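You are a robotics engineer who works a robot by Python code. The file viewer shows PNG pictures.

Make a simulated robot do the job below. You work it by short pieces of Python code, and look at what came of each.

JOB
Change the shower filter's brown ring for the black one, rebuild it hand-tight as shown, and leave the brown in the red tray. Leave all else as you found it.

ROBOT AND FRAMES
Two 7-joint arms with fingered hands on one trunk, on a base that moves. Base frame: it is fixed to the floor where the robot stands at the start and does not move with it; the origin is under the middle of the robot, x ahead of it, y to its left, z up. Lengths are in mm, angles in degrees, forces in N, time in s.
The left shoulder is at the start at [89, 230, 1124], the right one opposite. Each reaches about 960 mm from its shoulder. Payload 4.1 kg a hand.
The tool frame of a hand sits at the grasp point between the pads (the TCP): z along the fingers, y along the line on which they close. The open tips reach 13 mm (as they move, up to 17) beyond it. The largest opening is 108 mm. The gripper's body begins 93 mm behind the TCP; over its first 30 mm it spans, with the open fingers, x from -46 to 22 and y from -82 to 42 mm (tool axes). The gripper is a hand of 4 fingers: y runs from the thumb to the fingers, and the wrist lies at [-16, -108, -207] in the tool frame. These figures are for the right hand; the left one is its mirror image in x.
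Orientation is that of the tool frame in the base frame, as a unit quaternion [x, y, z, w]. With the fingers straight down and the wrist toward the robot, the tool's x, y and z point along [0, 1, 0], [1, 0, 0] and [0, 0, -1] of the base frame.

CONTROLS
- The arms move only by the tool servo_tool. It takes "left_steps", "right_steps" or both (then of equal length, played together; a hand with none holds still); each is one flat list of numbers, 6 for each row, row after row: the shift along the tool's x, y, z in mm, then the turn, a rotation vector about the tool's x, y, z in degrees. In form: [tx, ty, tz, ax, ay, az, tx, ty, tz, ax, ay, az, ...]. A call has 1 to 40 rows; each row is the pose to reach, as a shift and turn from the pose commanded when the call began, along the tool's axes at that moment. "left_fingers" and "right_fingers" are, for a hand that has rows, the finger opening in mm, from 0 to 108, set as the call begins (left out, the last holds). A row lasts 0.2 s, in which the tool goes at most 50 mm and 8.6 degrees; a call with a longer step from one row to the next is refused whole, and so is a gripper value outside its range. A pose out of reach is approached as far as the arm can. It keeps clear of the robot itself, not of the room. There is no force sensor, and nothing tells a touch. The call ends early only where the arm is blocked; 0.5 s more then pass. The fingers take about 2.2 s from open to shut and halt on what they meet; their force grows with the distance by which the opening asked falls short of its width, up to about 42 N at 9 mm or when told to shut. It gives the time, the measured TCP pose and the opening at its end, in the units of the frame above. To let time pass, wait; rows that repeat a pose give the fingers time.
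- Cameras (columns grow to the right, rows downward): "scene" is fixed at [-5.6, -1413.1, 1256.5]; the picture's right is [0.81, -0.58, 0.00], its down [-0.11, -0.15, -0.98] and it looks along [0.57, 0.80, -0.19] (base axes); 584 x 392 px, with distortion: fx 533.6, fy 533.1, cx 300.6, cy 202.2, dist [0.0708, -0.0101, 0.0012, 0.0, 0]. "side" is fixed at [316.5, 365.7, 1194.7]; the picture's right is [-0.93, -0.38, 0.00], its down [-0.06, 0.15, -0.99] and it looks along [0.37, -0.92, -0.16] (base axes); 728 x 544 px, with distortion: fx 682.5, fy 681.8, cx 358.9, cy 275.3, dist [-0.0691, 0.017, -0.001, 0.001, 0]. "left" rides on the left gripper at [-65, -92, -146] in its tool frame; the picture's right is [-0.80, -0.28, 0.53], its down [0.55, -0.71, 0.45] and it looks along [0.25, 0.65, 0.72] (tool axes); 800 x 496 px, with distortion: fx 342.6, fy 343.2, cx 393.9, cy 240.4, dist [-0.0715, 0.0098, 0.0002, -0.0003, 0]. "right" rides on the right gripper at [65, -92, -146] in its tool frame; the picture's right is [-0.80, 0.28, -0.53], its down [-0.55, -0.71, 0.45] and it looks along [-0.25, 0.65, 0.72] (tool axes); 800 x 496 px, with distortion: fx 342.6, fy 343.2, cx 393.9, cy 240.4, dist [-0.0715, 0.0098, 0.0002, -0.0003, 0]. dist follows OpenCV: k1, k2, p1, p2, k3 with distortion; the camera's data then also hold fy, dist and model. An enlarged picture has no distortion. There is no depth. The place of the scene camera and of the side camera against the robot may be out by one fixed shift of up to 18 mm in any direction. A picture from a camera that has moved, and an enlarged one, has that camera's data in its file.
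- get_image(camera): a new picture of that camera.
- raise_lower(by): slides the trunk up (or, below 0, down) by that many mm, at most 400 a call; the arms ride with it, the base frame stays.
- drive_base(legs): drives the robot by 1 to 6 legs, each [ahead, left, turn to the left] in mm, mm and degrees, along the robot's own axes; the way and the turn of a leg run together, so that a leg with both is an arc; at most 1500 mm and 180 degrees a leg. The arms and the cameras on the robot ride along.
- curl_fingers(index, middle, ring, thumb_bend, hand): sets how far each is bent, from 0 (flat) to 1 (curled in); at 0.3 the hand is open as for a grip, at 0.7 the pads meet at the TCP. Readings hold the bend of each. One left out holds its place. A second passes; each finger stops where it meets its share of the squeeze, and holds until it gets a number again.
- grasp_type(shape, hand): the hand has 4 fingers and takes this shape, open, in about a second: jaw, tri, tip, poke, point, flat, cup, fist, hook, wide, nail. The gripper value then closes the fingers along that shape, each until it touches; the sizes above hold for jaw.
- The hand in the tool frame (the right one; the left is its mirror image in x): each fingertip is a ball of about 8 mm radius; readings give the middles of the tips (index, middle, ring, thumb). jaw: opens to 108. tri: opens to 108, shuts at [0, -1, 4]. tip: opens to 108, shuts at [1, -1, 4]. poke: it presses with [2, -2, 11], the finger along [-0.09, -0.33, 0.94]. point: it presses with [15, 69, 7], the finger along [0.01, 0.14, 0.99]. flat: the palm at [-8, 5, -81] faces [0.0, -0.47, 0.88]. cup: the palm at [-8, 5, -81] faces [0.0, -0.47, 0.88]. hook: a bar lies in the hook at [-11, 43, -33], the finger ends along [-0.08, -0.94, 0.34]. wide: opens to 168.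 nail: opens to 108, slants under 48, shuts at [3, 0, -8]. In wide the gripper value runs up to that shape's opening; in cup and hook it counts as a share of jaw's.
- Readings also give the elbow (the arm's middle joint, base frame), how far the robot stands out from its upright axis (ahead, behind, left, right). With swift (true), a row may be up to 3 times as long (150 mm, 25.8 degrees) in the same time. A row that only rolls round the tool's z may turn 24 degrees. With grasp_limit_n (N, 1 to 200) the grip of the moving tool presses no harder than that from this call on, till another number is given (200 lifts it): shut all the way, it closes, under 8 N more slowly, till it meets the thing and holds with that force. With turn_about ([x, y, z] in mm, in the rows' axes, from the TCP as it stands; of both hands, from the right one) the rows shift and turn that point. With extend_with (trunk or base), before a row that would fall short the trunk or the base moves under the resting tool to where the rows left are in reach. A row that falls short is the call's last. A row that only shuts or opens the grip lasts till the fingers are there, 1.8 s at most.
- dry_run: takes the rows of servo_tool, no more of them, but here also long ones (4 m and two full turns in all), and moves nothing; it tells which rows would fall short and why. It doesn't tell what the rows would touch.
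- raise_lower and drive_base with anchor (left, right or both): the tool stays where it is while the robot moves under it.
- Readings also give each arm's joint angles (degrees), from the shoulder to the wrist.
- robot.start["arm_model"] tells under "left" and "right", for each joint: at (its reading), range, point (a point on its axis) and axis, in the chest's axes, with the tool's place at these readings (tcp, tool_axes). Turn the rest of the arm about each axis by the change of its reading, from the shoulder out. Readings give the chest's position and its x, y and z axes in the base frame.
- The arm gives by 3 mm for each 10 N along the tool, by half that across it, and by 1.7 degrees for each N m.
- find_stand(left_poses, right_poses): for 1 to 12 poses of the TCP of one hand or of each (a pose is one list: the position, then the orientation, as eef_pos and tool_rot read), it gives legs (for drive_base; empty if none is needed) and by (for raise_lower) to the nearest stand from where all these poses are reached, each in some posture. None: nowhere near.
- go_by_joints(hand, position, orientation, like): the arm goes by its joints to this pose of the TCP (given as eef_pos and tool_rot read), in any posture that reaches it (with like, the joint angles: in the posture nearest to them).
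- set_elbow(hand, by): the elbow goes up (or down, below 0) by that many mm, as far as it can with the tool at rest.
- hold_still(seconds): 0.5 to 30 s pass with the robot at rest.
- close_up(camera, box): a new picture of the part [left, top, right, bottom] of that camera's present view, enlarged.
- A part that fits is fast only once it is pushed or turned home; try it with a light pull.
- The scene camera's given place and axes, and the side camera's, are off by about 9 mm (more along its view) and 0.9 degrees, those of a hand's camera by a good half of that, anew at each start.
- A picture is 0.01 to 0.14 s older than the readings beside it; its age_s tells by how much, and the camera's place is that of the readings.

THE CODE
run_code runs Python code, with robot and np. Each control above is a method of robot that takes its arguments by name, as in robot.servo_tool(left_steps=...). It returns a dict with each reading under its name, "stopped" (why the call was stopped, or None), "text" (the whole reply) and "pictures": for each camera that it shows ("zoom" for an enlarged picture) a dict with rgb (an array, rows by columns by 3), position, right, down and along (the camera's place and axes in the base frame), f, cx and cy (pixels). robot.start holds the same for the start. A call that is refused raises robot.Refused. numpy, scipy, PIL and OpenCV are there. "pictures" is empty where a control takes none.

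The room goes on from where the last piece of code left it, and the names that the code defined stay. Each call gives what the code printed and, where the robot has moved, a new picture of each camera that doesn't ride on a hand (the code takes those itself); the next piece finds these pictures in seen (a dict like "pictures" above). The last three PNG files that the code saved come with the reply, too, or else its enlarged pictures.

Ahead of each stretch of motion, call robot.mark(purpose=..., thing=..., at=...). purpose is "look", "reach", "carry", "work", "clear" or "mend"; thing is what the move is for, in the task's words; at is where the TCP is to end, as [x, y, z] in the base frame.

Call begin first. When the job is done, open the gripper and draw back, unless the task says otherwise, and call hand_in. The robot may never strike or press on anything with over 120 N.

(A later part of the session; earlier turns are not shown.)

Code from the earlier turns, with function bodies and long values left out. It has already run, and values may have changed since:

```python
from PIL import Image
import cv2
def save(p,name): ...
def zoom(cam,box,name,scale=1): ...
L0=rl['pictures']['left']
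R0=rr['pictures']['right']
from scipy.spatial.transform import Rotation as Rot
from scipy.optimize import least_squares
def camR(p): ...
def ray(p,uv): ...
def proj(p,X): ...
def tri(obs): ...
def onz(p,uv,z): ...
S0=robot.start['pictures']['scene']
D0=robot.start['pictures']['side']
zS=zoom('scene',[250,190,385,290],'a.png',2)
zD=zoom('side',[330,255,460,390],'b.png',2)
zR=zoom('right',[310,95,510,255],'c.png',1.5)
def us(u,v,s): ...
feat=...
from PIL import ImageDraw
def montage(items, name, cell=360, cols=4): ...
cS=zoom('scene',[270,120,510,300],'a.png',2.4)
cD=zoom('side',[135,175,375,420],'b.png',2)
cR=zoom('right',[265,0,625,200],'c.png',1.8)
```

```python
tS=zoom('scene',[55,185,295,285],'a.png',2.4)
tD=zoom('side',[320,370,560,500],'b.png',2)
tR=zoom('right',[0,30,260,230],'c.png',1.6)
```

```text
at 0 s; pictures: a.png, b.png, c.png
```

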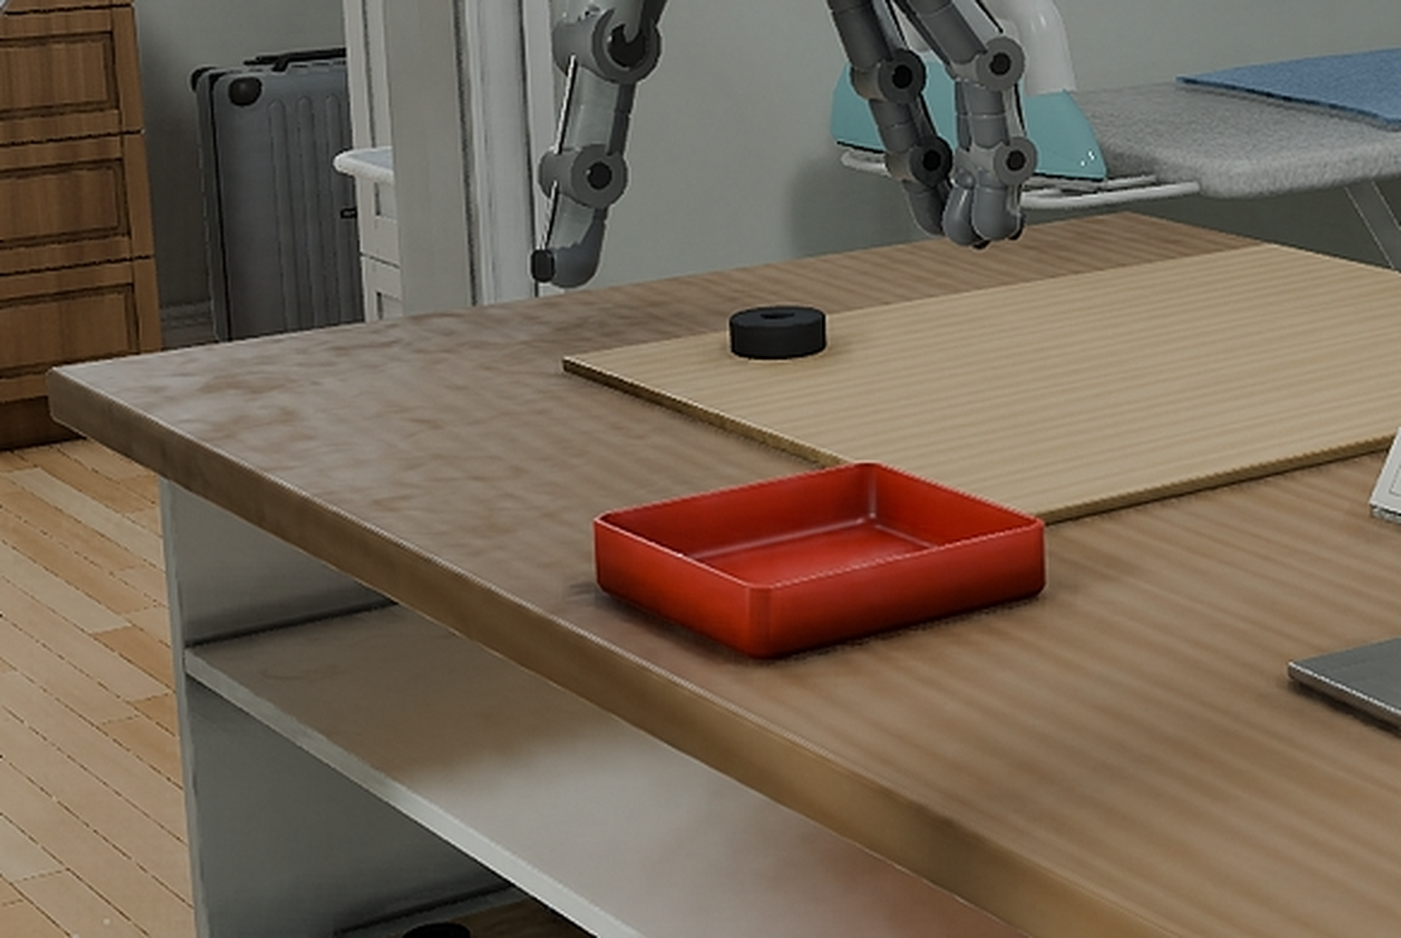

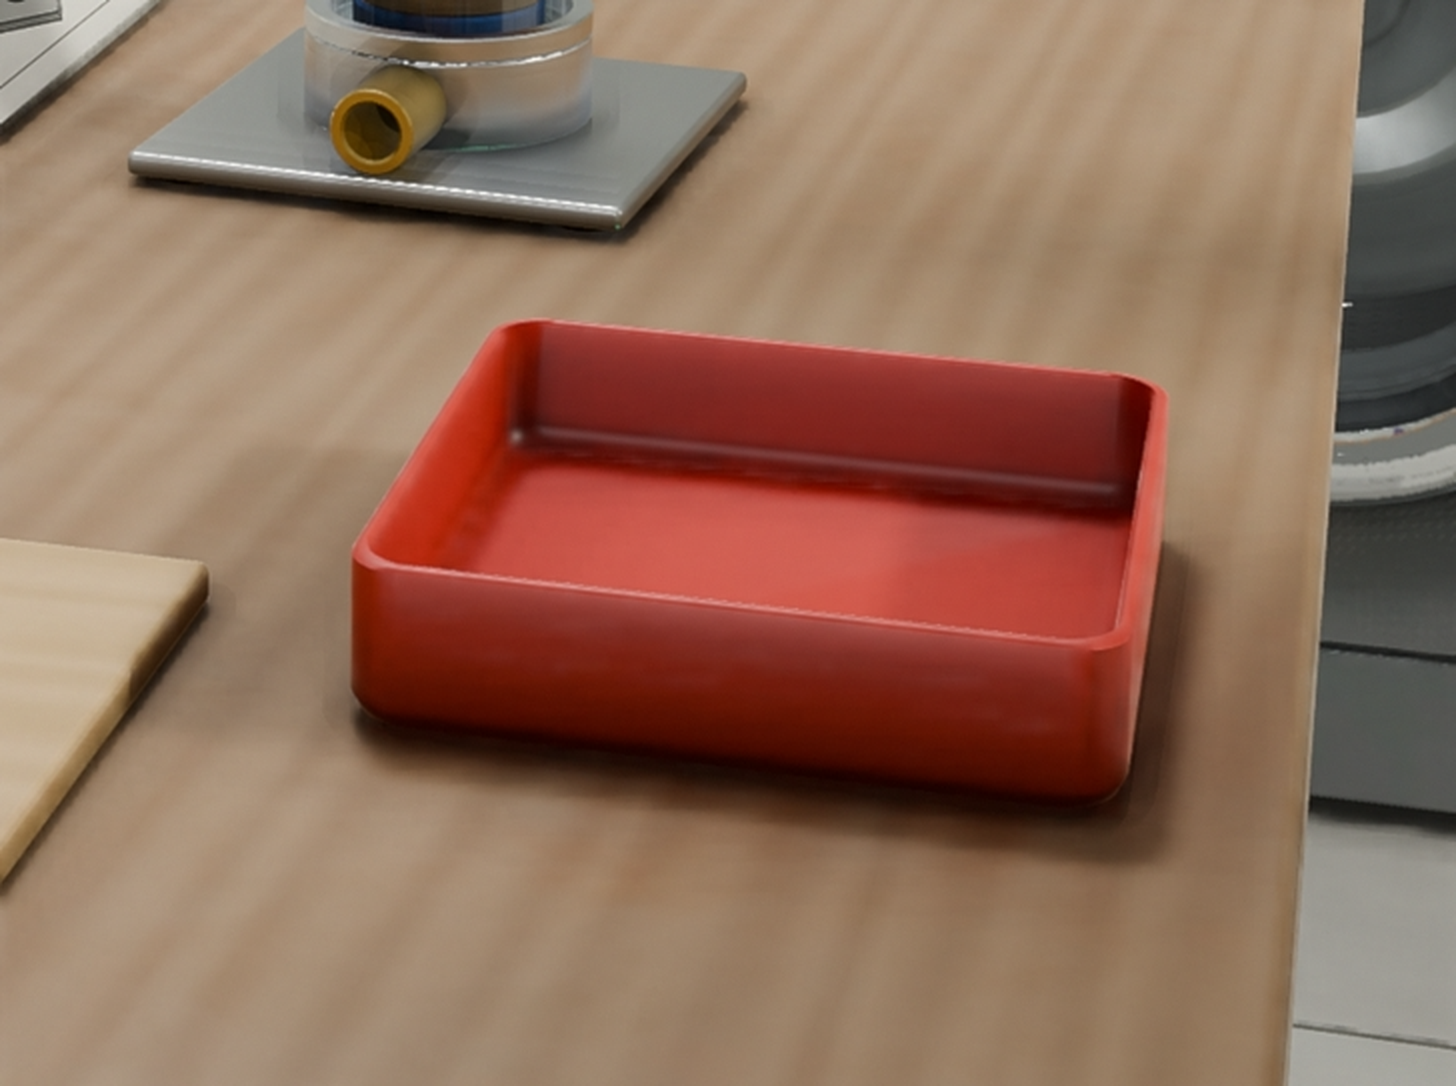

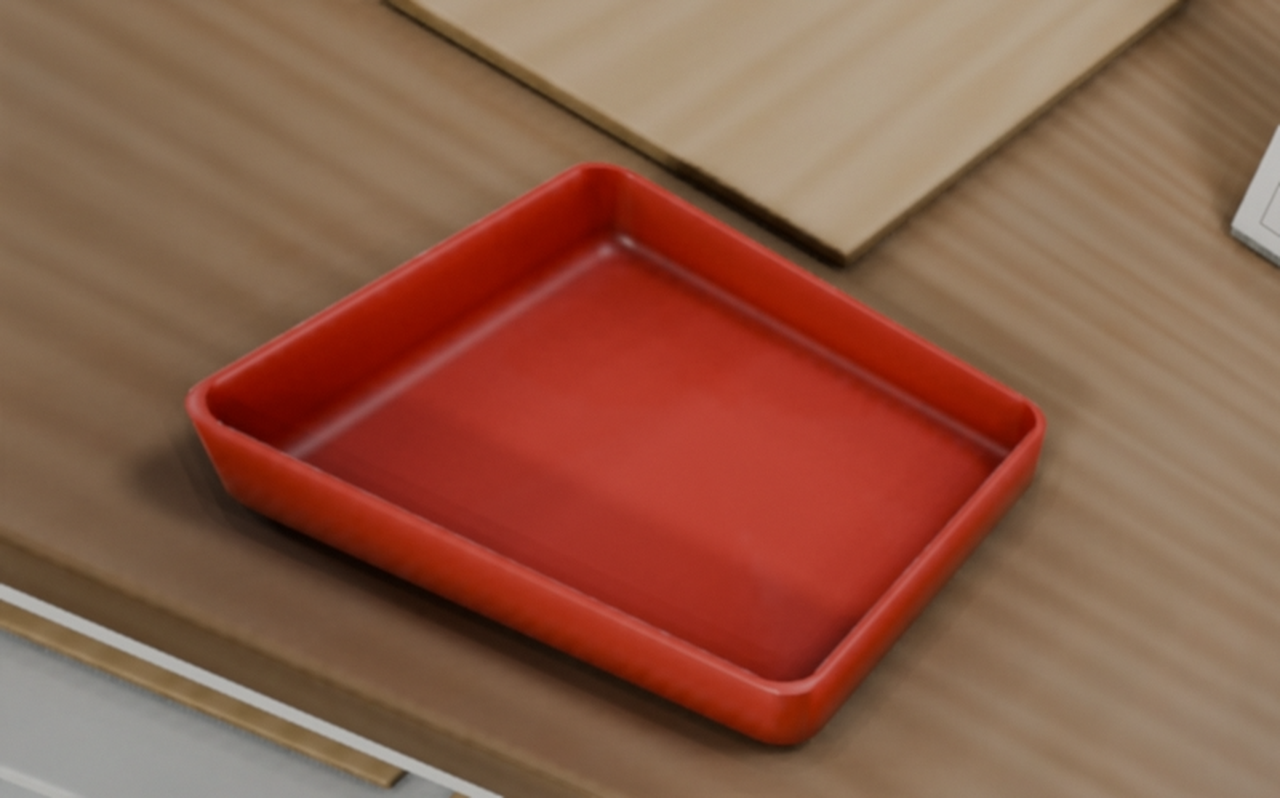

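```python
cL=zoom('left',[480,0,800,230],'a.png',1.6)
hD=zoom('side',[515,140,675,270],'b.png',1.8)
hS=zoom('scene',[135,75,265,215],'c.png',2.4)
st=robot.start
def pose_of(r,h): return np.array(r[h+'_eef_pos'],float),Rot.from_quat(r[h+'_tool_rot'])
for h in('left','right'):
    p,R=pose_of(st,h); T=p+R.apply(st[h+'_fingertips']); print(h,T)
    print(' side',(proj(hD,T)+.5)*1.8-.5,'\n scene',(proj(hS,T)+.5)*2.4-.5)
print(st['right_tool_rot'],st['right_eef_pos'])
```

```text
left [[ 750.3   -71.89 1141.87]
 [ 750.1   -52.29 1142.33]
 [ 752.1   -34.7  1145.98]
 [ 628.9   -55.6  1144.32]]
 side [[-3217.32   673.84]
 [-3352.01   685.16]
 [-3498.39   664.77]
 [-2412.45   705.39]] 
 scene [[980.32 442.09]
 [957.28 438.25]
 [941.27 427.15]
 [700.7  446.64]]
right [[ 428.79 -555.51 1070.9 ]
 [ 429.99 -574.31 1070.43]
 [ 430.3  -592.6  1075.35]
 [ 306.4  -571.8  1073.8 ]]
 side [[238.08 899.44]
 [244.69 888.63]
 [256.88 849.99]
 [976.44 907.23]] 
 scene [[830.09 867.81]
 [866.85 880.08]
 [900.26 872.57]
 [413.72 922.02]]
[0.707, 0.707, -0.001, 0.0] [368.1, -564.7, 1074.8]
at 0 s; pictures: a.png, b.png, c.png
```

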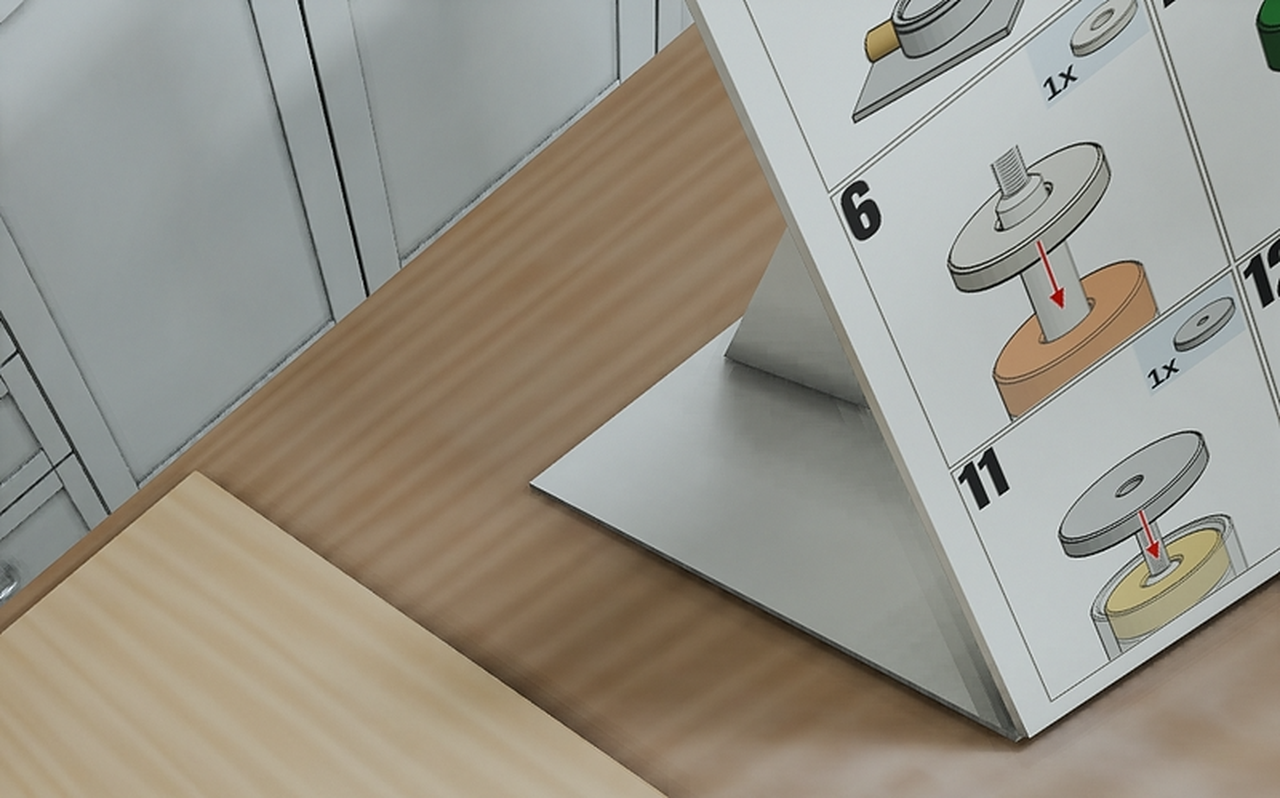

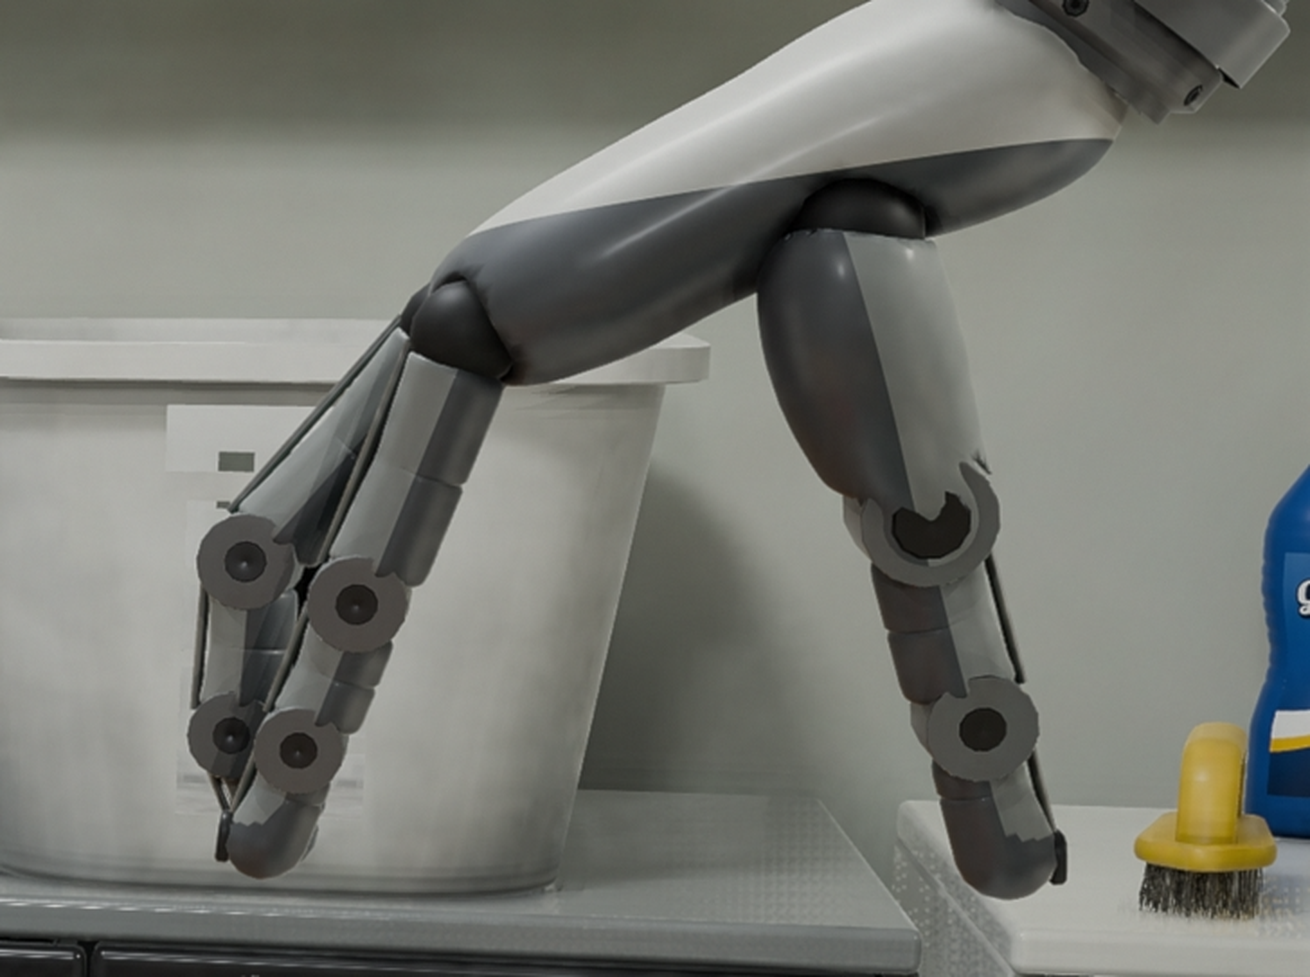

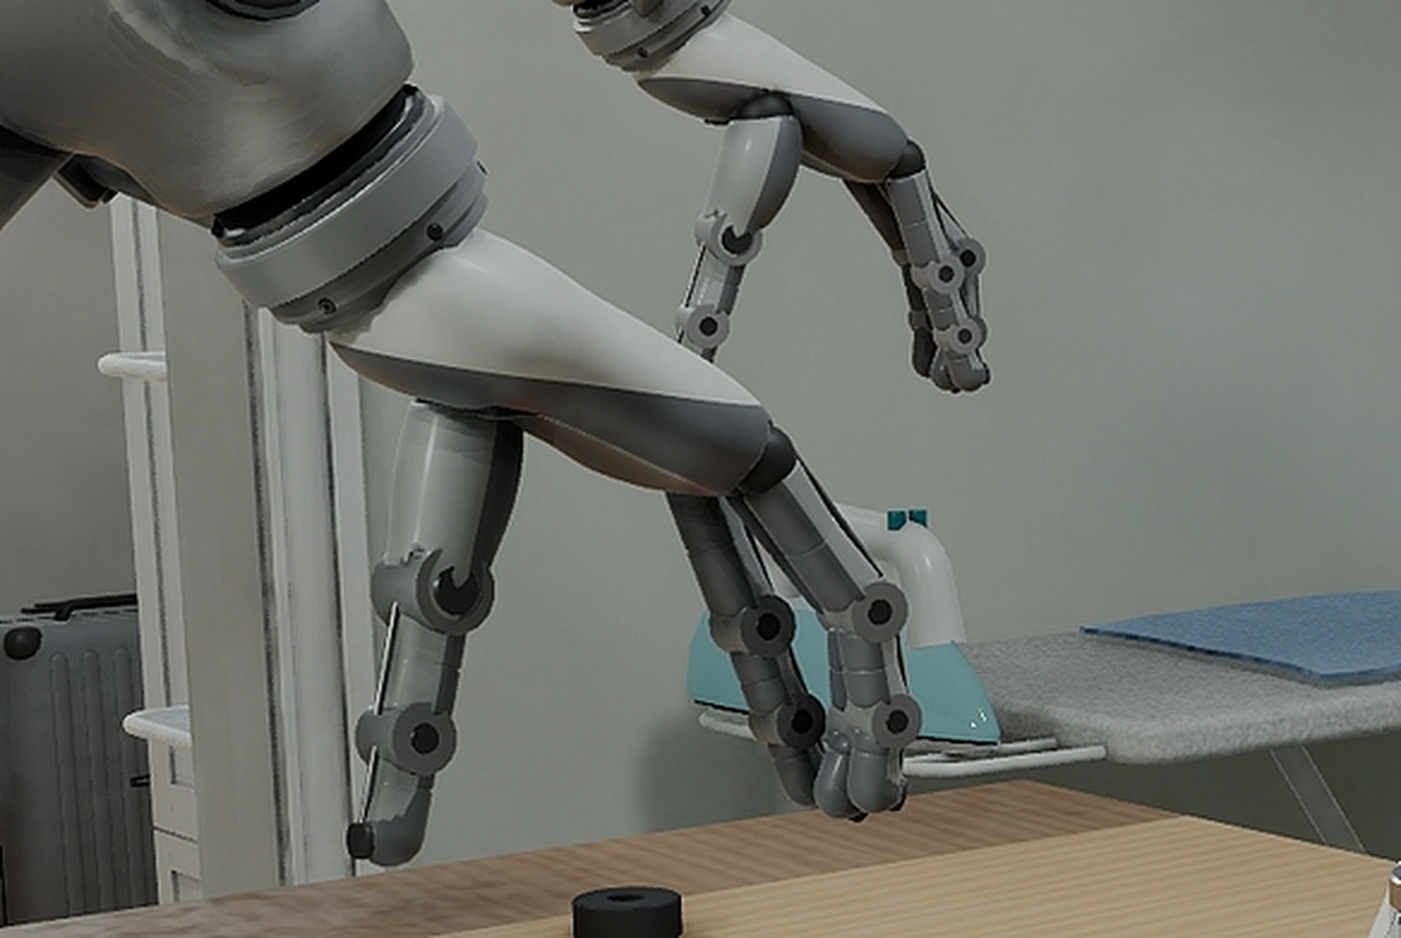

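```python
CAM={k:np.zeros(6) for k in('scene','side','left','right')}
def corr(p,cam,d=None):
    d=CAM[cam] if d is None else d
    q=dict(p); R=camR(p)
    U,_,Vt=np.linalg.svd(R); R=U@Vt
    q['position']=np.array(p['position'],float)+R.T@d[:3]
    R2=Rot.from_rotvec(np.radians(d[3:])).as_matrix()@R
    q['right'],q['down'],q['along']=R2; return q
OBS=[] # name,cam,pic,uv,sigma px
def ob(name,cam,p,u,v,s=1,sig=2.):
    OBS.append((name,cam,{k:x for k,x in p.items() if k!='rgb'},np.array(us(u,v,s)),sig/s))
for n,u,v in [('rodtop',583,60),('pl_nl',260,611),('pl_nr',543,735),('pl_fr',908,640)]: ob(n,'scene',zS,u,v,2,3)
for n,u,v in [('rodtop',731,76),('pl_nl',953,1012),('pl_nr',1119,829),('pl_fl',298,934)]: ob(n,'side',zD,u,v,2,4)
for n,u,v in [('rodtop',788,119),('pl_nl',237,474),('pl_nr',585,700),('pl_fl',378,240)]: ob(n,'right',zR,u,v,1.5,4)
for n,u,v in [('c_tl',410,69),('c_tr',1183,126),('c_br',921,858),('c_bl',183,630),('g_tr',1133,195),('g_bl',201,624),('g_br',906,832),('g_6l',331,287),('g_78',579,331),('g_89',724,354),('g_910',885,380),('g_67',451,309),('g_12r',511,509),('fa_c',809,704),('n12',418,563),('y9',775,437)]: ob(n,'scene',cS,u,v,2.4,1.5)
for n,u,v in [('c_tl',308,92),('c_tr',866,53),('c_br',1209,683),('c_bl',808,1015),('g_tr',893,119),('g_bl',808,985),('g_6l',520,452),('g_11l',666,717),('g_1112',783,661),('g_12r',880,608),('g_78',759,383),('g_89',849,354),('g_67',651,415),('g_910',928,331),('fa_c',1108,623),('n12',880,722),('y9',929,415),('l11',785,803),('foot_l',221,966)]: ob(n,'side',cD,u,v,2,2)
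for n,u,v in [('c_tr',1339,320),('c_bl',62,364),('g_tr',1269,374),('g_bl',93,358),('g_11l',203,138),('g_1112',390,279),('g_12r',560,405),('g_67',519,47),('g_78',692,194),('g_89',851,325),('g_910',994,446),('n12',429,424),('y9',868,466),('l11',245,307)]: ob(n,'right',cR,u,v,1.8,2)
for n,u,v in [('c_bl',1029,736),('g_bl',1053,699),('g_6l',830,193),('g_11l',950,470),('g_1112',1233,268),('l11',1129,487),('foot_l',530,483),('b_fr',197,471)]: ob(n,'left',cL,u,v,1.6,2)
ob('b_nr','side',tD,205,563,2,4); ob('b_nr','right',tR,845,257,1.6,3)
ob('b_nl','scene',tS,564,358,2.4,2); ob('b_fl','scene',tS,1270,243,2.4,3)
ob('b_fr','side',D0,17,397.5,1,1)
ob('black','scene',tS,778,316,2.4,2); ob('black','left',L0,442,474,1,1.5)
KNOWN={}
for h in('left','right'):
    p,R=pose_of(st,h); T=p+R.apply(st[h+'_fingertips'])
    for i in range(4): KNOWN[h+str(i)+'_0']=(T[i],1.2)
ob('right0_0','side',hD,268,838,1.8,5); ob('right3_0','side',hD,1005,850,1.8,5)
ob('right3_0','scene',hS,390,832,2.4,4); ob('right2_0','scene',hS,878,785,2.4,4); ob('right1_0','scene',hS,843,790,2.4,4)
ob('left0_0','scene',hS,967,373,2.4,4)
ob('left3_0','side',cD,420,200,2,6)
ob('right3_0','right',R0,356,439,1,2); ob('right0_0','right',R0,404,222,1,2); ob('right1_0','right',R0,426,238,1,2)
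ob('left0_0','left',L0,383,234,1,2); ob('left1_0','left',L0,361,250,1,2)
PTS={}
def bundle(verbose=True,extra=None):
    names=sorted({o[0] for o in OBS if o[0] in KNOWN or sum(1 for q in OBS if q[0]==o[0])>1})
    obs=[o for o in OBS if o[0] in names]
    X0=[]
    for n in names:
        if n in PTS: X0.append(PTS[n])
        elif n in KNOWN: X0.append(KNOWN[n][0])
        else: X0.append(tri([(corr(o[2],o[1]),o[3]) for o in obs if o[0]==n])[0])
    cams=list(CAM); idx={n:i for i,n in enumerate(names)}
    groups={}
    for o in obs: groups.setdefault((o[1],tuple(o[2]['position']),o[2]['f'],o[2]['cx'],o[2]['cy']),[]).append(o)
    def res(x,detail=False):
        C={c:x[6*i:6*i+6] for i,c in enumerate(cams)}; P=x[24:].reshape(-1,3); r=[];det=[]
        for g in groups.values():
            q=corr(g[0][2],g[0][1],C[g[0][1]])
            e=(proj(q,P[[idx[o[0]] for o in g]])-np.array([o[3] for o in g]))/np.array([o[4] for o in g])[:,None]
            r.append(e.ravel()); det+=[(o[0],o[1],ee) for o,ee in zip(g,e)]
        if detail: return det
        for c in cams: r.append(C[c]/(np.array([10,10,12,.6,.6,.6]) if c in('scene','side') else np.array([3,3,4,.35,.35,.35])))
        for n in names:
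            if n in KNOWN: r.append((P[idx[n]]-KNOWN[n][0])/KNOWN[n][1])
        if extra: r.append(np.array(extra({n:P[idx[n]] for n in names})))
        return np.concatenate(r)
    s=least_squares(res,np.concatenate([CAM[c] for c in cams]+[np.ravel(X0)]),loss='soft_l1',f_scale=2)
    for i,c in enumerate(cams): CAM[c]=s.x[6*i:6*i+6]
    for n in names: PTS[n]=s.x[24:].reshape(-1,3)[idx[n]]
    cov=np.linalg.inv(s.jac.T@s.jac); sd=np.sqrt(np.diag(cov))
    if verbose:
        print('cost',s.cost,'n',len(s.fun))
        for i,c in enumerate(cams): print(c,CAM[c],sd[6*i:6*i+6])
        for d in res(s.x,True):
            if np.abs(d[2]).max()>2: print('  out',d)
    return {n:sd[24:].reshape(-1,3)[idx[n]] for n in names}
def extra(P): return [(P['pl_nl'][2]-P[k][2])/.5 for k in('pl_nr','pl_fl')]+[(P['c_bl'][2]-P['c_br'][2])/.5,(P['c_tl'][2]-P['c_tr'][2])/.5,(P['b_nr'][2]-P['b_fr'][2])/.5]
sd=bundle(extra=extra)
for n in PTS:
    if not n.startswith('g_'): print(n,PTS[n],sd[n])
```

```text
cost 31.083878028428593 n 218
scene [ 6.55 13.7  -3.46  0.55 -0.01  0.03] [3.03 2.24 4.79 0.12 0.14 0.13]
side [ 4.09 12.6   1.4  -0.12  0.49  0.1 ] [2.7  1.55 2.65 0.1  0.18 0.13]
left [-1.59 -2.61 -1.   -0.41  0.02 -0.1 ] [1.36 1.5  1.51 0.28 0.21 0.17]
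right [ 0.78  1.43  3.05  0.05  0.1  -0.12] [1.06 1.32 1.54 0.21 0.16 0.13]
  out ('g_89', 'right', array([-1.22,  2.11]))
  out ('g_910', 'right', array([-1.39,  2.77]))
b_fr [1049.73 -240.59  884.62] [3.07 2.2  1.43]
b_nr [ 590.68 -291.24  884.64] [1.14 1.42 1.33]
black [641.32  52.99 906.25] [1.84 2.64 1.92]
c_bl [ 728.77 -352.89  884.28] [1.23 1.29 1.33]
c_br [ 774.26 -770.37  884.3 ] [1.94 2.04 1.39]
c_tl [ 878.02 -336.92 1146.17] [1.67 1.59 1.24]
c_tr [ 924.07 -754.85 1146.01] [2.35 2.09 1.31]
fa_c [ 788.7  -698.99  923.48] [1.82 1.88 1.39]
foot_l [ 922.57 -333.1   879.76] [2.31 2.05 1.86]
l11 [ 761.15 -398.11  931.75] [1.33 1.39 1.3 ]
left0_0 [ 750.34  -71.68 1142.13] [1.05 1.03 1.01]
left1_0 [ 749.93  -52.42 1142.1 ] [1.1  1.04 1.11]
left3_0 [ 628.81  -55.58 1143.39] [1.12 1.16 1.02]
n12 [ 771.59 -477.8   937.01] [1.41 1.42 1.27]
pl_fl [ 704.66 -514.02  886.01] [1.5  1.73 1.22]
pl_nl [ 581.32 -516.86  886.  ] [1.05 1.35 1.15]
pl_nr [ 585.36 -638.55  886.05] [1.2  1.57 1.17]
right0_0 [ 428.52 -555.77 1071.49] [0.86 0.99 0.86]
right1_0 [ 429.91 -574.3  1071.06] [0.9  0.95 0.89]
right2_0 [ 430.49 -592.68 1075.46] [0.99 1.14 0.91]
right3_0 [ 306.47 -571.1  1073.5 ] [0.84 0.98 0.83]
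rodtop [ 644.28 -575.77 1038.95] [1.15 1.38 0.97]
y9 [ 833.24 -633.49 1013.57] [1.8  1.71 1.27]
at 0 s; pictures: none, as the robot has not moved
```

```python
AX=PTS['rodtop'][:2].copy()
def cyl_front(p,uv,r,ax=None):
    ax=AX if ax is None else ax
    o,v=ray(p,uv); h=np.linalg.norm(v[:2]); t=(np.dot(ax-o[:2],v[:2])/h-r)/h
    return (o+v*t)[2]
def lat(p,uv,ax=None):
    ax=AX if ax is None else ax
    o,v=ray(p,uv); d=v[:2]/np.linalg.norm(v[:2]); w=ax-o[:2]; return d[0]*w[1]-d[1]*w[0]
q=corr(zD,'side')
for n,(a,b,v) in dict(nut=(644,815,125),lid=(571,888,195),yellow=(598,859,285),orange=(596,854,550),brown=(595,852,690),sleeve=(569,882,550),cup=(531,915,800),rod=(712,750,82)).items():
    l1,l2=lat(q,us(a,v,2)),lat(q,us(b,v,2)); print(n,'dia',round(l2-l1,1),'ctr',round((l1+l2)/2,1))
for n,v,r in [('nut top',100,16),('nut bot',174,16),('lid top',196,30),('lid bot',239,30),('yel top',252,25),('yel bot',340,25),('w3 bot',388,25),('green bot',476,25),('w2 bot',523,25),('or bot',611,25),('w1 bot',659,25),('brown bot',752,25),('cup top',785,37),('cup seam',818,37),('cup bot',932,37)]:
    print(n,round(cyl_front(q,us(727,v,2),r),1))
q=corr(tS,'scene'); 
for n,u,v,z in [('tab nl',50,370,878),('tab edge',1150,918,878),('tab fl',1130,211,878),('board nl',564,358,884.5),('board fl',1270,243,884.5)]: print(n,onz(q,us(u,v,2.4),z))
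q=corr(tD,'side'); print('edge',onz(q,us(1358,10,2),878),onz(q,us(1280,1080,2),878))
print('tab right', onz(corr(D0,'side'),(547,313),878),onz(corr(R0,'right'),(606,441),878))
for n,a,b,c in [('nl',(597,520),(1122,645),(190,398)),('fl',(870,463),(358,555),(595,163)),('fr',(1044,522),(510,322),(1043,415)),('nr',(765,590),(1160,385),(800,694))]:
    print('tray',n,*tri([(corr(tS,'scene'),us(*a,2.4)),(corr(tD,'side'),us(*b,2)),(corr(tR,'right'),us(*c,1.6))]))
```

```text
nut dia 31.5 ctr -0.2
lid dia 58.5 ctr -0.2
yellow dia 48.3 ctr -0.2
orange dia 48.1 ctr -0.4
brown dia 48.1 ctr -0.4
sleeve dia 58.3 ctr -0.3
cup dia 72.1 ctr -0.4
rod dia 7.0 ctr -0.0
nut top 1037.2
nut bot 1023.6
lid top 1021.9
lid bot 1014.1
yel top 1010.8
yel bot 994.7
w3 bot 985.8
green bot 969.5
w2 bot 960.8
or bot 944.4
w1 bot 935.4
brown bot 917.9
cup top 915.0
cup seam 908.8
cup bot 887.4
tab nl [337.99 269.56 878.  ]
tab edge [ 434.26 -667.97  878.  ]
tab fl [1019.23  347.77  878.  ]
board nl [551.55 116.   884.5 ]
board fl [1014.76  171.49  884.5 ]
edge [ 449.69 -795.22  878.  ] [ 382.63 -193.44  878.  ]
tab right [  483.13 -1080.71   878.  ] [  486.85 -1083.03   878.  ]
tray nl [ 422.51 -267.37  908.45] [0.3  3.02 3.01]
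tray fl [ 545.64 -252.26  908.33] [0.73 0.26 0.88]
tray fr [ 560.61 -374.89  908.58] [0.83 0.91 0.45]
tray nr [ 437.26 -390.92  907.84] [0.63 2.18 1.61]
at 0 s; pictures: none, as the robot has not moved
```

```python
RD=Rot.from_matrix(np.array([[0,1,0],[1,0,0],[0,0,-1.]]).T)
def ori(yaw=0,tilt=0,pitch=0):
    # yaw about base z (0: fingers ahead of thumb); tilt about tool y so that tool +x rises
    return Rot.from_euler('z',yaw,degrees=True)*RD*Rot.from_euler('y',tilt,degrees=True)*Rot.from_euler('x',pitch,degrees=True)
print(ori(0,30).as_matrix())
CMD={h:pose_of(st,h) for h in('left','right')}
def rows_of(h,poses,base=None):
    p0,R0_=CMD[h] if base is None else base; out=[]
    for p,R in poses:
        out+=list(R0_.inv().apply(np.array(p)-p0))+list(np.degrees((R0_.inv()*R).as_rotvec()))
    return [float(x) for x in out]
N=np.array([644.3,-575.8,1040])
def dry(h,poses):
    r=robot.dry_run(**{h+'_steps':rows_of(h,poses)}); return r
r=dry('right',[(N+[0,0,50],ori(0))]+[(N,ori(a)) for a in range(0,200,20)]); print(r)
r=dry('right',[(N+[0,0,50],ori(0))]+[(N,ori(-a)) for a in range(0,200,20)]); print(r)
```

```text
[[ 0.    1.    0.  ]
 [ 0.87  0.    0.5 ]
 [ 0.5   0.   -0.87]]
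{'stopped': None, 'text': 'right hand would fall short: row 7, 8, 9, 10, 11 (row 7: joint 6 at its end (1 is at the shoulder); short by 2.0 mm and 17.0 degrees; no clear posture reaches the last pose from here; it does with the base 100.0 mm ahead and 0.0 to the left; it does with the tool turned by [0.0, -30.0, 0.0] degrees about the base axes; with extend_with the robot looks for a place from which the rows are in reach)\nright fingertips at the last pose, as now bent (base frame): [[583.0, -584.0, 1039.0], [582.0, -565.0, 1039.0], [582.0, -547.0, 1043.0], [705.0, -568.0, 1041.0]]', 'right hand would fall short': 'row 7, 8, 9, 10, 11 (row 7: joint 6 at its end (1 is at the shoulder); short by 2.0 mm and 17.0 degrees; no clear posture reaches the last pose from here; it does with the base 100.0 mm ahead and 0.0 to the left; it does with the tool turned by [0.0, -30.0, 0.0] degrees about the base axes; with extend_with the robot looks for a place from which the rows are in reach)', 'right fingertips at the last pose, as now bent (base frame)': [[583.0, -584.0, 1039.0], [582.0, -565.0, 1039.0], [582.0, -547.0, 1043.0], [705.0, -568.0, 1041.0]], 'pictures': {}}
{'stopped': None, 'text': 'right hand would fall short: row 11 (row 11: joint 3, 6 at its end (1 is at the shoulder); short by 1.0 mm and 20.0 degrees; no clear posture reaches the last pose from here; it does with the base 100.0 mm ahead and 0.0 to the left; it does with the tool turned by [0.0, -30.0, 0.0] degrees about the base axes; with extend_with the robot looks for a place from which the rows are in reach)\nright fingertips at the last pose, as now bent (base frame): [[583.0, -584.0, 1039.0], [582.0, -565.0, 1039.0], [582.0, -547.0, 1043.0], [705.0, -568.0, 1041.0]]', 'right hand would fall short': 'row 11 (row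 11: joint 3, 6 at its end (1 is at the shoulder); short by 1.0 mm and 20.0 degrees; no clear posture reaches the last pose from here; it does with the base 100.0 mm ahead and 0.0 to the left; it does with the tool turned by [0.0, -30.0, 0.0] degrees about the base axes; with extend_with the robot looks for a place from which the rows are in reach)', 'right fingertips at the last pose, as now bent (base frame)': [[583.0, -584.0, 1039.0], [582.0, -565.0, 1039.0], [582.0, -547.0, 1043.0], [705.0, -568.0, 1041.0]], 'pictures': {}}
at 0 s; pictures: scene, side
```

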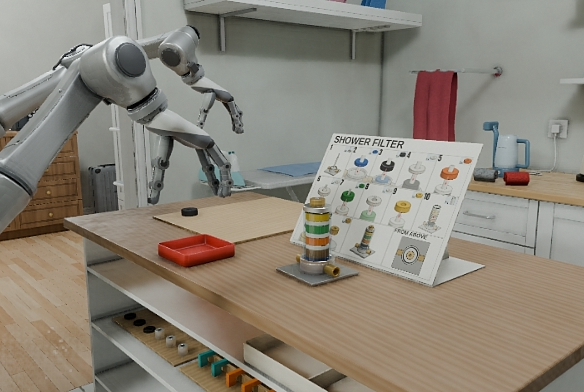

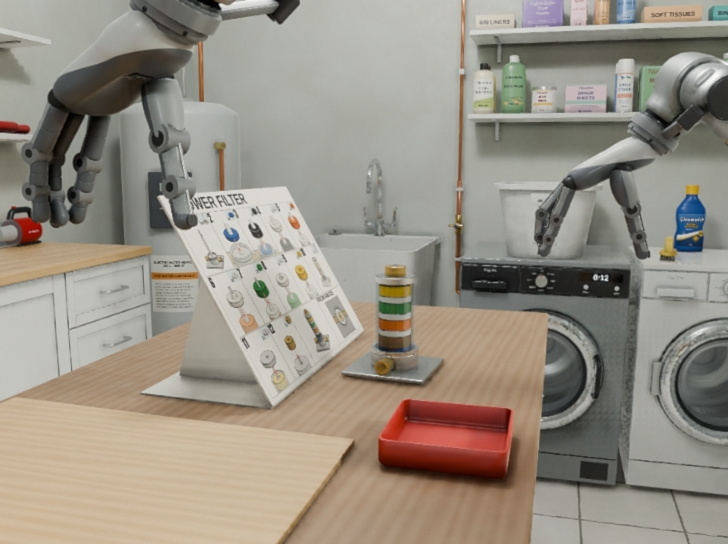

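```python
def dr(h,poses):
    r=dry(h,poses); s=r.get(h+' hand would fall short'); return s if s else 'ok'
for dz in (0,100,200,300):
    a=dr('right',[(N+[0,0,50-dz],ori(0))]+[(N-[0,0,dz],ori(a)) for a in range(0,200,10)])
    b=dr('right',[(N+[0,0,50-dz],ori(0))]+[(N-[0,0,dz],ori(-a)) for a in range(0,220,10)])
    print(dz,a[:110],'|',b[:110])
for yaw in (-90,-60,-30,0,30):
    print(yaw,dr('right',[(N+[0,0,50],ori(yaw,40)),(np.array([644,-576,928]),ori(yaw,40)),(N+[0,0,50],ori(yaw,40)),(np.array([520,-560,1000]),ori(yaw,40)),(np.array([520,-560,888]),ori(yaw,40))])[:200])
    print('  black',dr('right',[(np.array([600,-200,1050]),ori(yaw,30)),(np.array([641,53,896]),ori(yaw,30))])[:200])
for yaw,pitch in ((-60,0),(-60,30),(-60,-30),(-60,-50)):
    print('left',yaw,pitch,ori(yaw,0,pitch).as_matrix()[:,2],dr('left',[(np.array([560,-400,1000]),ori(yaw,0,pitch)),(np.array([595,-525,895]),ori(yaw,0,pitch))])[:300])
```

```text
0 row 11, 12, 13, 14, 15, 16, 17, 18, 19, 20, 21 (row 11: joint 6 at its end (1 is at the shoulder); short by 2. | row 19, 20, 21, 22, 23 (row 19: joint 3, 6 at its end (1 is at the shoulder); short by 1.0 mm and 10.0 degrees
100 row 12, 13, 14, 15, 16, 17, 18, 19, 20, 21 (row 12: joint 6 at its end (1 is at the shoulder); short by 2.0 mm | row 20, 21, 22, 23 (row 20: joint 6 at its end (1 is at the shoulder); short by 1.0 mm and 10.0 degrees; no cl
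200 row 12, 13, 14, 15, 16, 17, 18, 19, 20 (row 12: the arm is stretched; short by 1.0 mm and 8.0 degrees; another | row 20, 21, 22, 23 (row 20: joint 6 at its end (1 is at the shoulder); short by 2.0 mm and 7.0 degrees; no cle
300 row 11, 12, 13, 14, 15, 16, 17, 18, 19, 20, 21 (row 11: the arm is stretched; short by 1.0 mm and 9.0 degrees; | row 19, 20, 21, 22, 23 (row 19: the arm is stretched; short by 1.0 mm and 9.0 degrees; no clear posture reache
-90 ok
  black row 1, 2 (row 1: joint 1, 4 at its end (1 is at the shoulder); short by 255.0 mm and 55.0 degrees; another posture of the arm reaches the last pose; with extend_with the robot looks for a place from w
-60 ok
  black row 2 (row 2: joint 1, 2 at its end (1 is at the shoulder); short by 298.0 mm and 0.0 degrees; another posture of the arm reaches the last pose; with extend_with the robot looks for a place from which
-30 ok
  black row 2 (row 2: joint 1, 2 at its end (1 is at the shoulder); short by 222.0 mm and 0.0 degrees; another posture of the arm reaches the last pose; with extend_with the robot looks for a place from which
0 ok
  black ok
30 row 1, 2, 3 (row 1: joint 6 at its end (1 is at the shoulder); short by 22.0 mm and 4.0 degrees; another posture of the arm reaches the last pose; with extend_with the robot looks for a place from whi
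  black ok
left -60 0 [ 0.  0. -1.] row 1, 2 (row 1: joint 7 at its end (1 is at the shoulder); short by 12.0 mm and 2.0 degrees; no clear posture reaches the last pose from here; it does with the base 0.0 mm ahead and -200.0 to the left; with extend_with the robot looks for a place from which the rows are in reach)
left -60 30 [-0.25  0.43 -0.87] row 1, 2 (row 1: joint 7 at its end (1 is at the shoulder); short by 134.0 mm and 23.0 degrees; no clear posture reaches the last pose from here; it does with the base 212.0 mm ahead and -212.0 to the left; with extend_with the robot looks for a place from which the rows are in reach)
left -60 -30 [ 0.25 -0.43 -0.87] row 2 (row 2: the arm can't take that pose from this posture; short by 31.0 mm and 0.0 degrees; no clear posture reaches the last pose from here; it does with the base 0.0 mm ahead and -100.0 to the left; with extend_with the robot looks for a place from which the rows are in reach)
left -60 -50 [ 0.38 -0.66 -0.64] row 2 (row 2: the arm would meet the robot's body; short by 28.0 mm and 0.0 degrees; the last pose is in reach with the trunk moved by -100.0 mm; with extend_with the robot looks for a place from which the rows are in reach)
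at 0 s; pictures: scene, side
```

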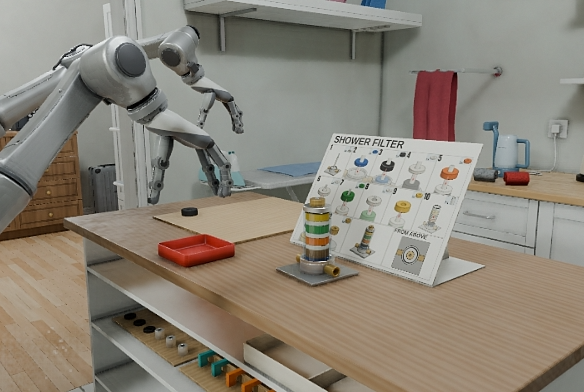

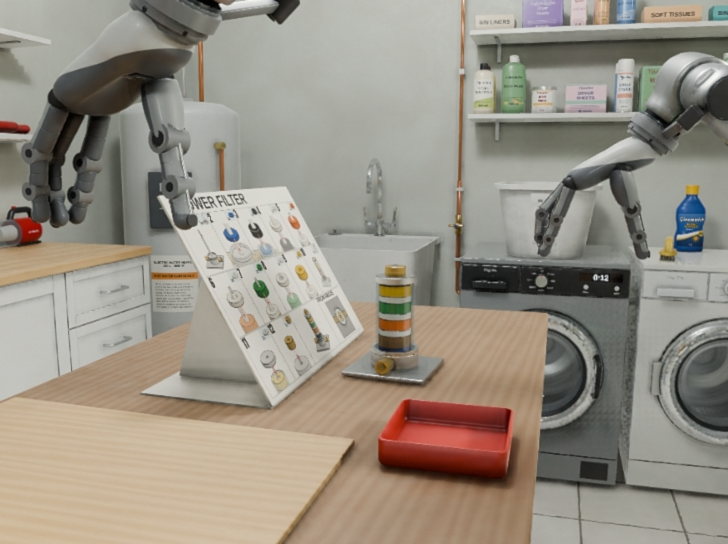

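```python
from scipy.spatial.transform import Slerp
LAST={}
def plan(start,wps,v=200,w=40,acc=500,blend=30):
    # wps: (p,R[,v]) ; corners are rounded; returns poses at 0.2 s
    P=[np.array(start[0],float)]+[np.array(x[0],float) for x in wps]; Q=[start[1]]+[x[1] for x in wps]
    V=[x[2] if len(x)>2 else v for x in wps]
    n=len(wps); L=[max(np.linalg.norm(P[i+1]-P[i]),np.degrees((Q[i].inv()*Q[i+1]).magnitude())*2.,1e-3) for i in range(n)]
    def seg(i,t): return P[i]+(P[i+1]-P[i])*t, Q[i]*Rot.from_rotvec((Q[i].inv()*Q[i+1]).as_rotvec()*t)
    bl=blend if hasattr(blend,'__len__') else [blend]*(n-1)
    b=[0]+[min(bl[i],L[i]*.5,L[i+1]*.5) for i in range(n-1)]+[0]
    pts=[];vs=[]
    mix=lambda A,B,t:(A[0]+(B[0]-A[0])*t,A[1]*Rot.from_rotvec((A[1].inv()*B[1]).as_rotvec()*t))
    for i in range(n):
        t0,t1=b[i]/L[i],1-b[i+1]/L[i]
        for t in np.linspace(t0,t1,40,endpoint=False): pts.append(seg(i,t)); vs.append(V[i])
        if i<n-1 and b[i+1]>0:
            A=seg(i,t1);B=(P[i+1],Q[i+1]);C=seg(i+1,b[i+1]/L[i+1])
            d1=P[i+1]-P[i];d2=P[i+2]-P[i+1];c=np.dot(d1,d2)/(np.linalg.norm(d1)*np.linalg.norm(d2)+1e-9)
            vc=np.sqrt(acc*b[i+1]/max(np.sqrt(2-2*min(c,1))/2,.05))
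            for t in np.linspace(0,1,20,endpoint=False): pts.append(mix(mix(A,B,t),mix(B,C,t),t)); vs.append(min(V[i]*(1-t)+V[i+1]*t,vc))
    pts.append((P[-1],Q[-1])); vs.append(V[-1])
    dp=np.array([np.linalg.norm(pts[i+1][0]-pts[i][0]) for i in range(len(pts)-1)])
    da=np.array([np.degrees((pts[i][1].inv()*pts[i+1][1]).magnitude()) for i in range(len(pts)-1)])
    ds=np.maximum(np.maximum(dp,da*2),1e-6); vs=np.array(vs[:-1],float)
    lim=ds/np.maximum(np.maximum(dp/vs,da/w),1e-8); lim=np.where(ds<1e-5,1e3,lim)
    u=np.concatenate([[0],np.minimum(lim[:-1],lim[1:]),[0]])
    for i in range(len(ds)): u[i+1]=min(u[i+1],np.sqrt(u[i]**2+2*acc*ds[i]))
    for i in range(len(ds))[::-1]: u[i]=min(u[i],np.sqrt(u[i+1]**2+2*acc*ds[i]))
    T=np.concatenate([[0],np.cumsum(2*ds/np.maximum(u[:-1]+u[1:],1e-6))])
    m=max(1,int(np.ceil(T[-1]/.2))); out=[]
    for t in np.arange(1,m+1)*T[-1]/m:
        i=min(np.searchsorted(T,t,side='right')-1,len(ds)-1); out.append(mix(pts[i],pts[i+1],min(1,(t-T[i])/(T[i+1]-T[i]))))
    return out
def report(h,r):
    p,R=pose_of(r,h); e=np.degrees((R*CMD[h][1].inv()).as_rotvec())
    print(f"t={r['t']} {h} pos {p} err {p-CMD[h][0]} rot err {e} w={r[h+'_grip_width']} stopped={r['stopped']}")
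def play(h,poses,fingers=None,quiet=False,**kw):
    global LAST
    for k in range(0,len(poses),40):
        part=poses[k:k+40]; a={h+'_steps':rows_of(h,part)}
        if fingers is not None: a[h+'_fingers']=fingers
        r=robot.servo_tool(**a,**kw); LAST=r
        CMD[h]=(np.array(part[-1][0],float),part[-1][1])
        if r['stopped'] or 'short' in r['text']:
            print('!!',r['text']); raise RuntimeError('stopped')
    if not quiet: report(h,r)
    return r
def move(h,wps,fingers=None,v=200,w=40,acc=500,blend=30,**kw): return play(h,plan(CMD[h],wps,v,w,acc,blend),fingers,**kw)
def tips(h='right',r=None):
    r=LAST if r is None else r; p,R=pose_of(r,h); return p+R.apply(r[h+'_fingertips'])
CMD['right']=(CMD['right'][0],ori(0)); CMD['left']=(CMD['left'][0],ori(0))
path=plan(CMD['right'],[(np.array([590,-574,1088]),ori(-100)),(np.array([644.3,-575.8,1068]),ori(-150))])
print(len(path),dr('right',path))
robot.mark(purpose='reach',thing='brass nut',at=[644,-576,1040])
LAST=robot.grasp_type(shape='tri',hand='right'); print(LAST['right_fingertips'],LAST['right_bend'])
r=move('right',[(np.array([590,-574,1088]),ori(-100))],fingers=60)
print(r['text'])
R1=robot.get_image(camera='right')['pictures']['right']; save(R1,'a.png')
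```

```text
20 row 16, 17, 18, 19, 20 (row 16: joint 1, 2 at its end (1 is at the shoulder); short by 6.0 mm and 4.0 degrees; another posture of the arm reaches the last pose; with extend_with the robot looks for a place from which the rows are in reach)
[[10.1, 60.4, 4.3], [-9.6, 61.9, 4.3], [-28.4, -9.0, -58.0], [-7.1, -61.7, 1.1]] [0.3, 0.3, 0.94, 0.31]
t=4.8 right pos [ 588.9 -573.4 1089.6] err [-1.1  0.6  1.6] rot err [ 0.11 -0.01  0.13] w=59.5 stopped=None
t: 4.8
left_eef_pos: [688.6, -62.4, 1146.1]
left_tool_rot: [0.707, 0.707, 0.0, -0.001]
left_grip_width: 107.5
left_shape: jaw
left_bend: [0.3, 0.3, 0.3, 0.3]
left_fingertips: [[-9.4, 61.2, 4.0], [10.2, 61.0, 3.6], [27.8, 63.0, 0.0], [6.9, -60.2, 1.6]]
left_joint angles: [118.1, 32.8, -83.5, 63.7, -91.2, 78.9, -122.8]
left_elbow: [421.3, 244.9, 1316.2]
right_eef_pos: [588.9, -573.4, 1089.6]
right_tool_rot: [0.996, -0.086, 0.0, -0.001]
right_grip_width: 59.5
right_shape: tri
right_bend: [0.48, 0.48, 0.95, 0.48]
right_fingertips: [[9.3, 37.6, 5.1], [-11.1, 38.2, 4.4], [-27.1, -8.1, -59.4], [-3.9, -38.0, 3.3]]
right_joint angles: [-44.5, 144.0, 37.2, 86.6, 100.3, -91.3, 118.9]
right_elbow: [243.7, -473.2, 1335.3]
right joints allow a turn about the tool's z of: [20.0, -170.0]
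trunk travel left (down, up): [-600.0, 340.0]
robot x, y, heading: [3.4, -1.5, 0.0]
stands out: [771.0, 289.0, 320.0, 646.0]
chest position: [4.6, -2.2, 1092.7]
chest axes: [[1.0, 0.0001, -0.0041], [-0.0001, 1.0, 0.0017], [0.0041, -0.0017, 1.0]]
at 5 s; pictures: scene, side, a.png
```

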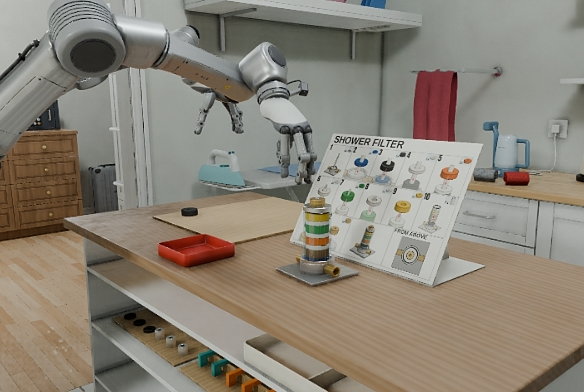

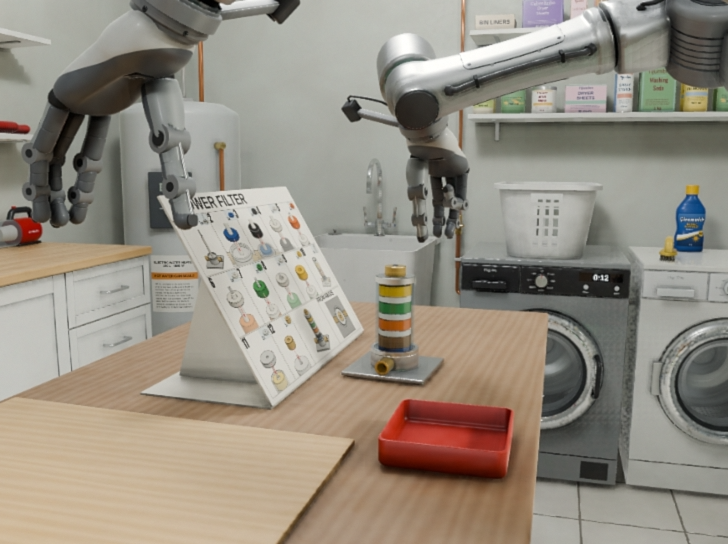

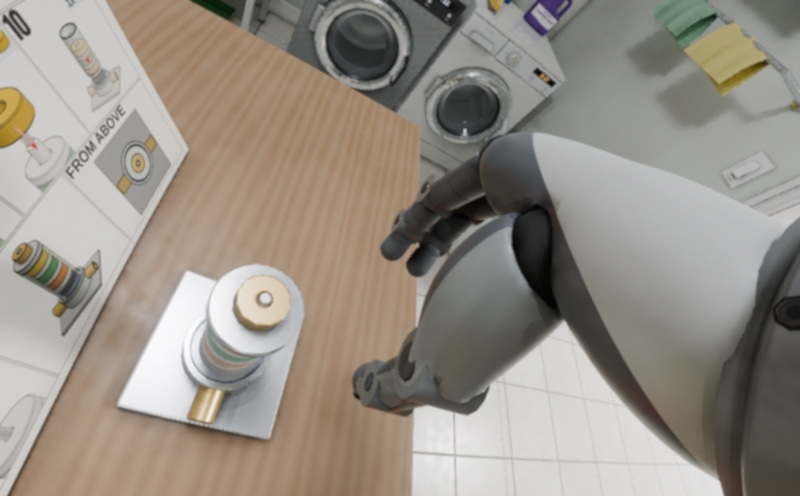

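```python
z1=zoom('right',[100,230,450,450],'a.png',1.8)
z2=zoom('side',[365,190,495,300],'b.png',1.6)
z3=zoom('scene',[265,145,362,215],'c.png',2)
T=tips(); print(T)
print((proj(corr(z1,'right'),[PTS[k] for k in('rodtop','pl_nl','pl_nr','pl_fl')]+list(T))+.5)*1.8-.5)
print((proj(corr(z2,'side'),T)+.5)*1.6-.5); print((proj(corr(z3,'scene'),T)+.5)*2-.5)
for y in (-110,-120,-130,-140,-150):
    path=plan(CMD['right'],[(np.array([644.3,-575.8,1068]),ori(y+3)),(np.array([644.3,-575.8,1039]),ori(y))])
    print(y,dr('right',path)[:150])
```

```text
[[ 591.62 -612.03 1084.42]
 [ 571.42 -609.12 1085.13]
 [ 563.58 -560.89 1149.02]
 [ 591.57 -535.29 1086.38]]
[[ 734.64  260.99]
 [ 729.65  809.74]
 [ 873.73  312.76]
 [ 102.22  692.31]
 [1218.1    82.55]
 [1322.3   146.46]
 [1696.52  324.51]
 [1137.28  588.67]]
[[639.77 341.21]
 [740.24 342.89]
 [719.87   6.85]
 [518.47 369.05]]
[[511.14 393.06]
 [404.54 397.63]
 [205.56  -0.33]
 [259.39 328.17]]
-110 row 3, 4, 5 (row 3: joint 1, 2 at its end (1 is at the shoulder); short by 10.0 mm and 1.0 degrees; another posture of the arm reaches the last pose; 
-120 row 3, 4, 5 (row 3: joint 1, 2 at its end (1 is at the shoulder); short by 20.0 mm and 5.0 degrees; another posture of the arm reaches the last pose; 
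-130 row 3, 4, 5, 6 (row 3: joint 1, 2 at its end (1 is at the shoulder); short by 11.0 mm and 5.0 degrees; another posture of the arm reaches the last pos
-140 row 3, 4, 5, 6, 7 (row 3: joint 1, 2 at its end (1 is at the shoulder); short by 7.0 mm and 4.0 degrees; another posture of the arm reaches the last p
-150 row 3, 4, 5, 6, 7, 8 (row 3: joint 1, 2 at its end (1 is at the shoulder); short by 5.0 mm and 3.0 degrees; another posture of the arm reaches the las
at 5 s; pictures: scene, side, a.png, b.png, c.png
```

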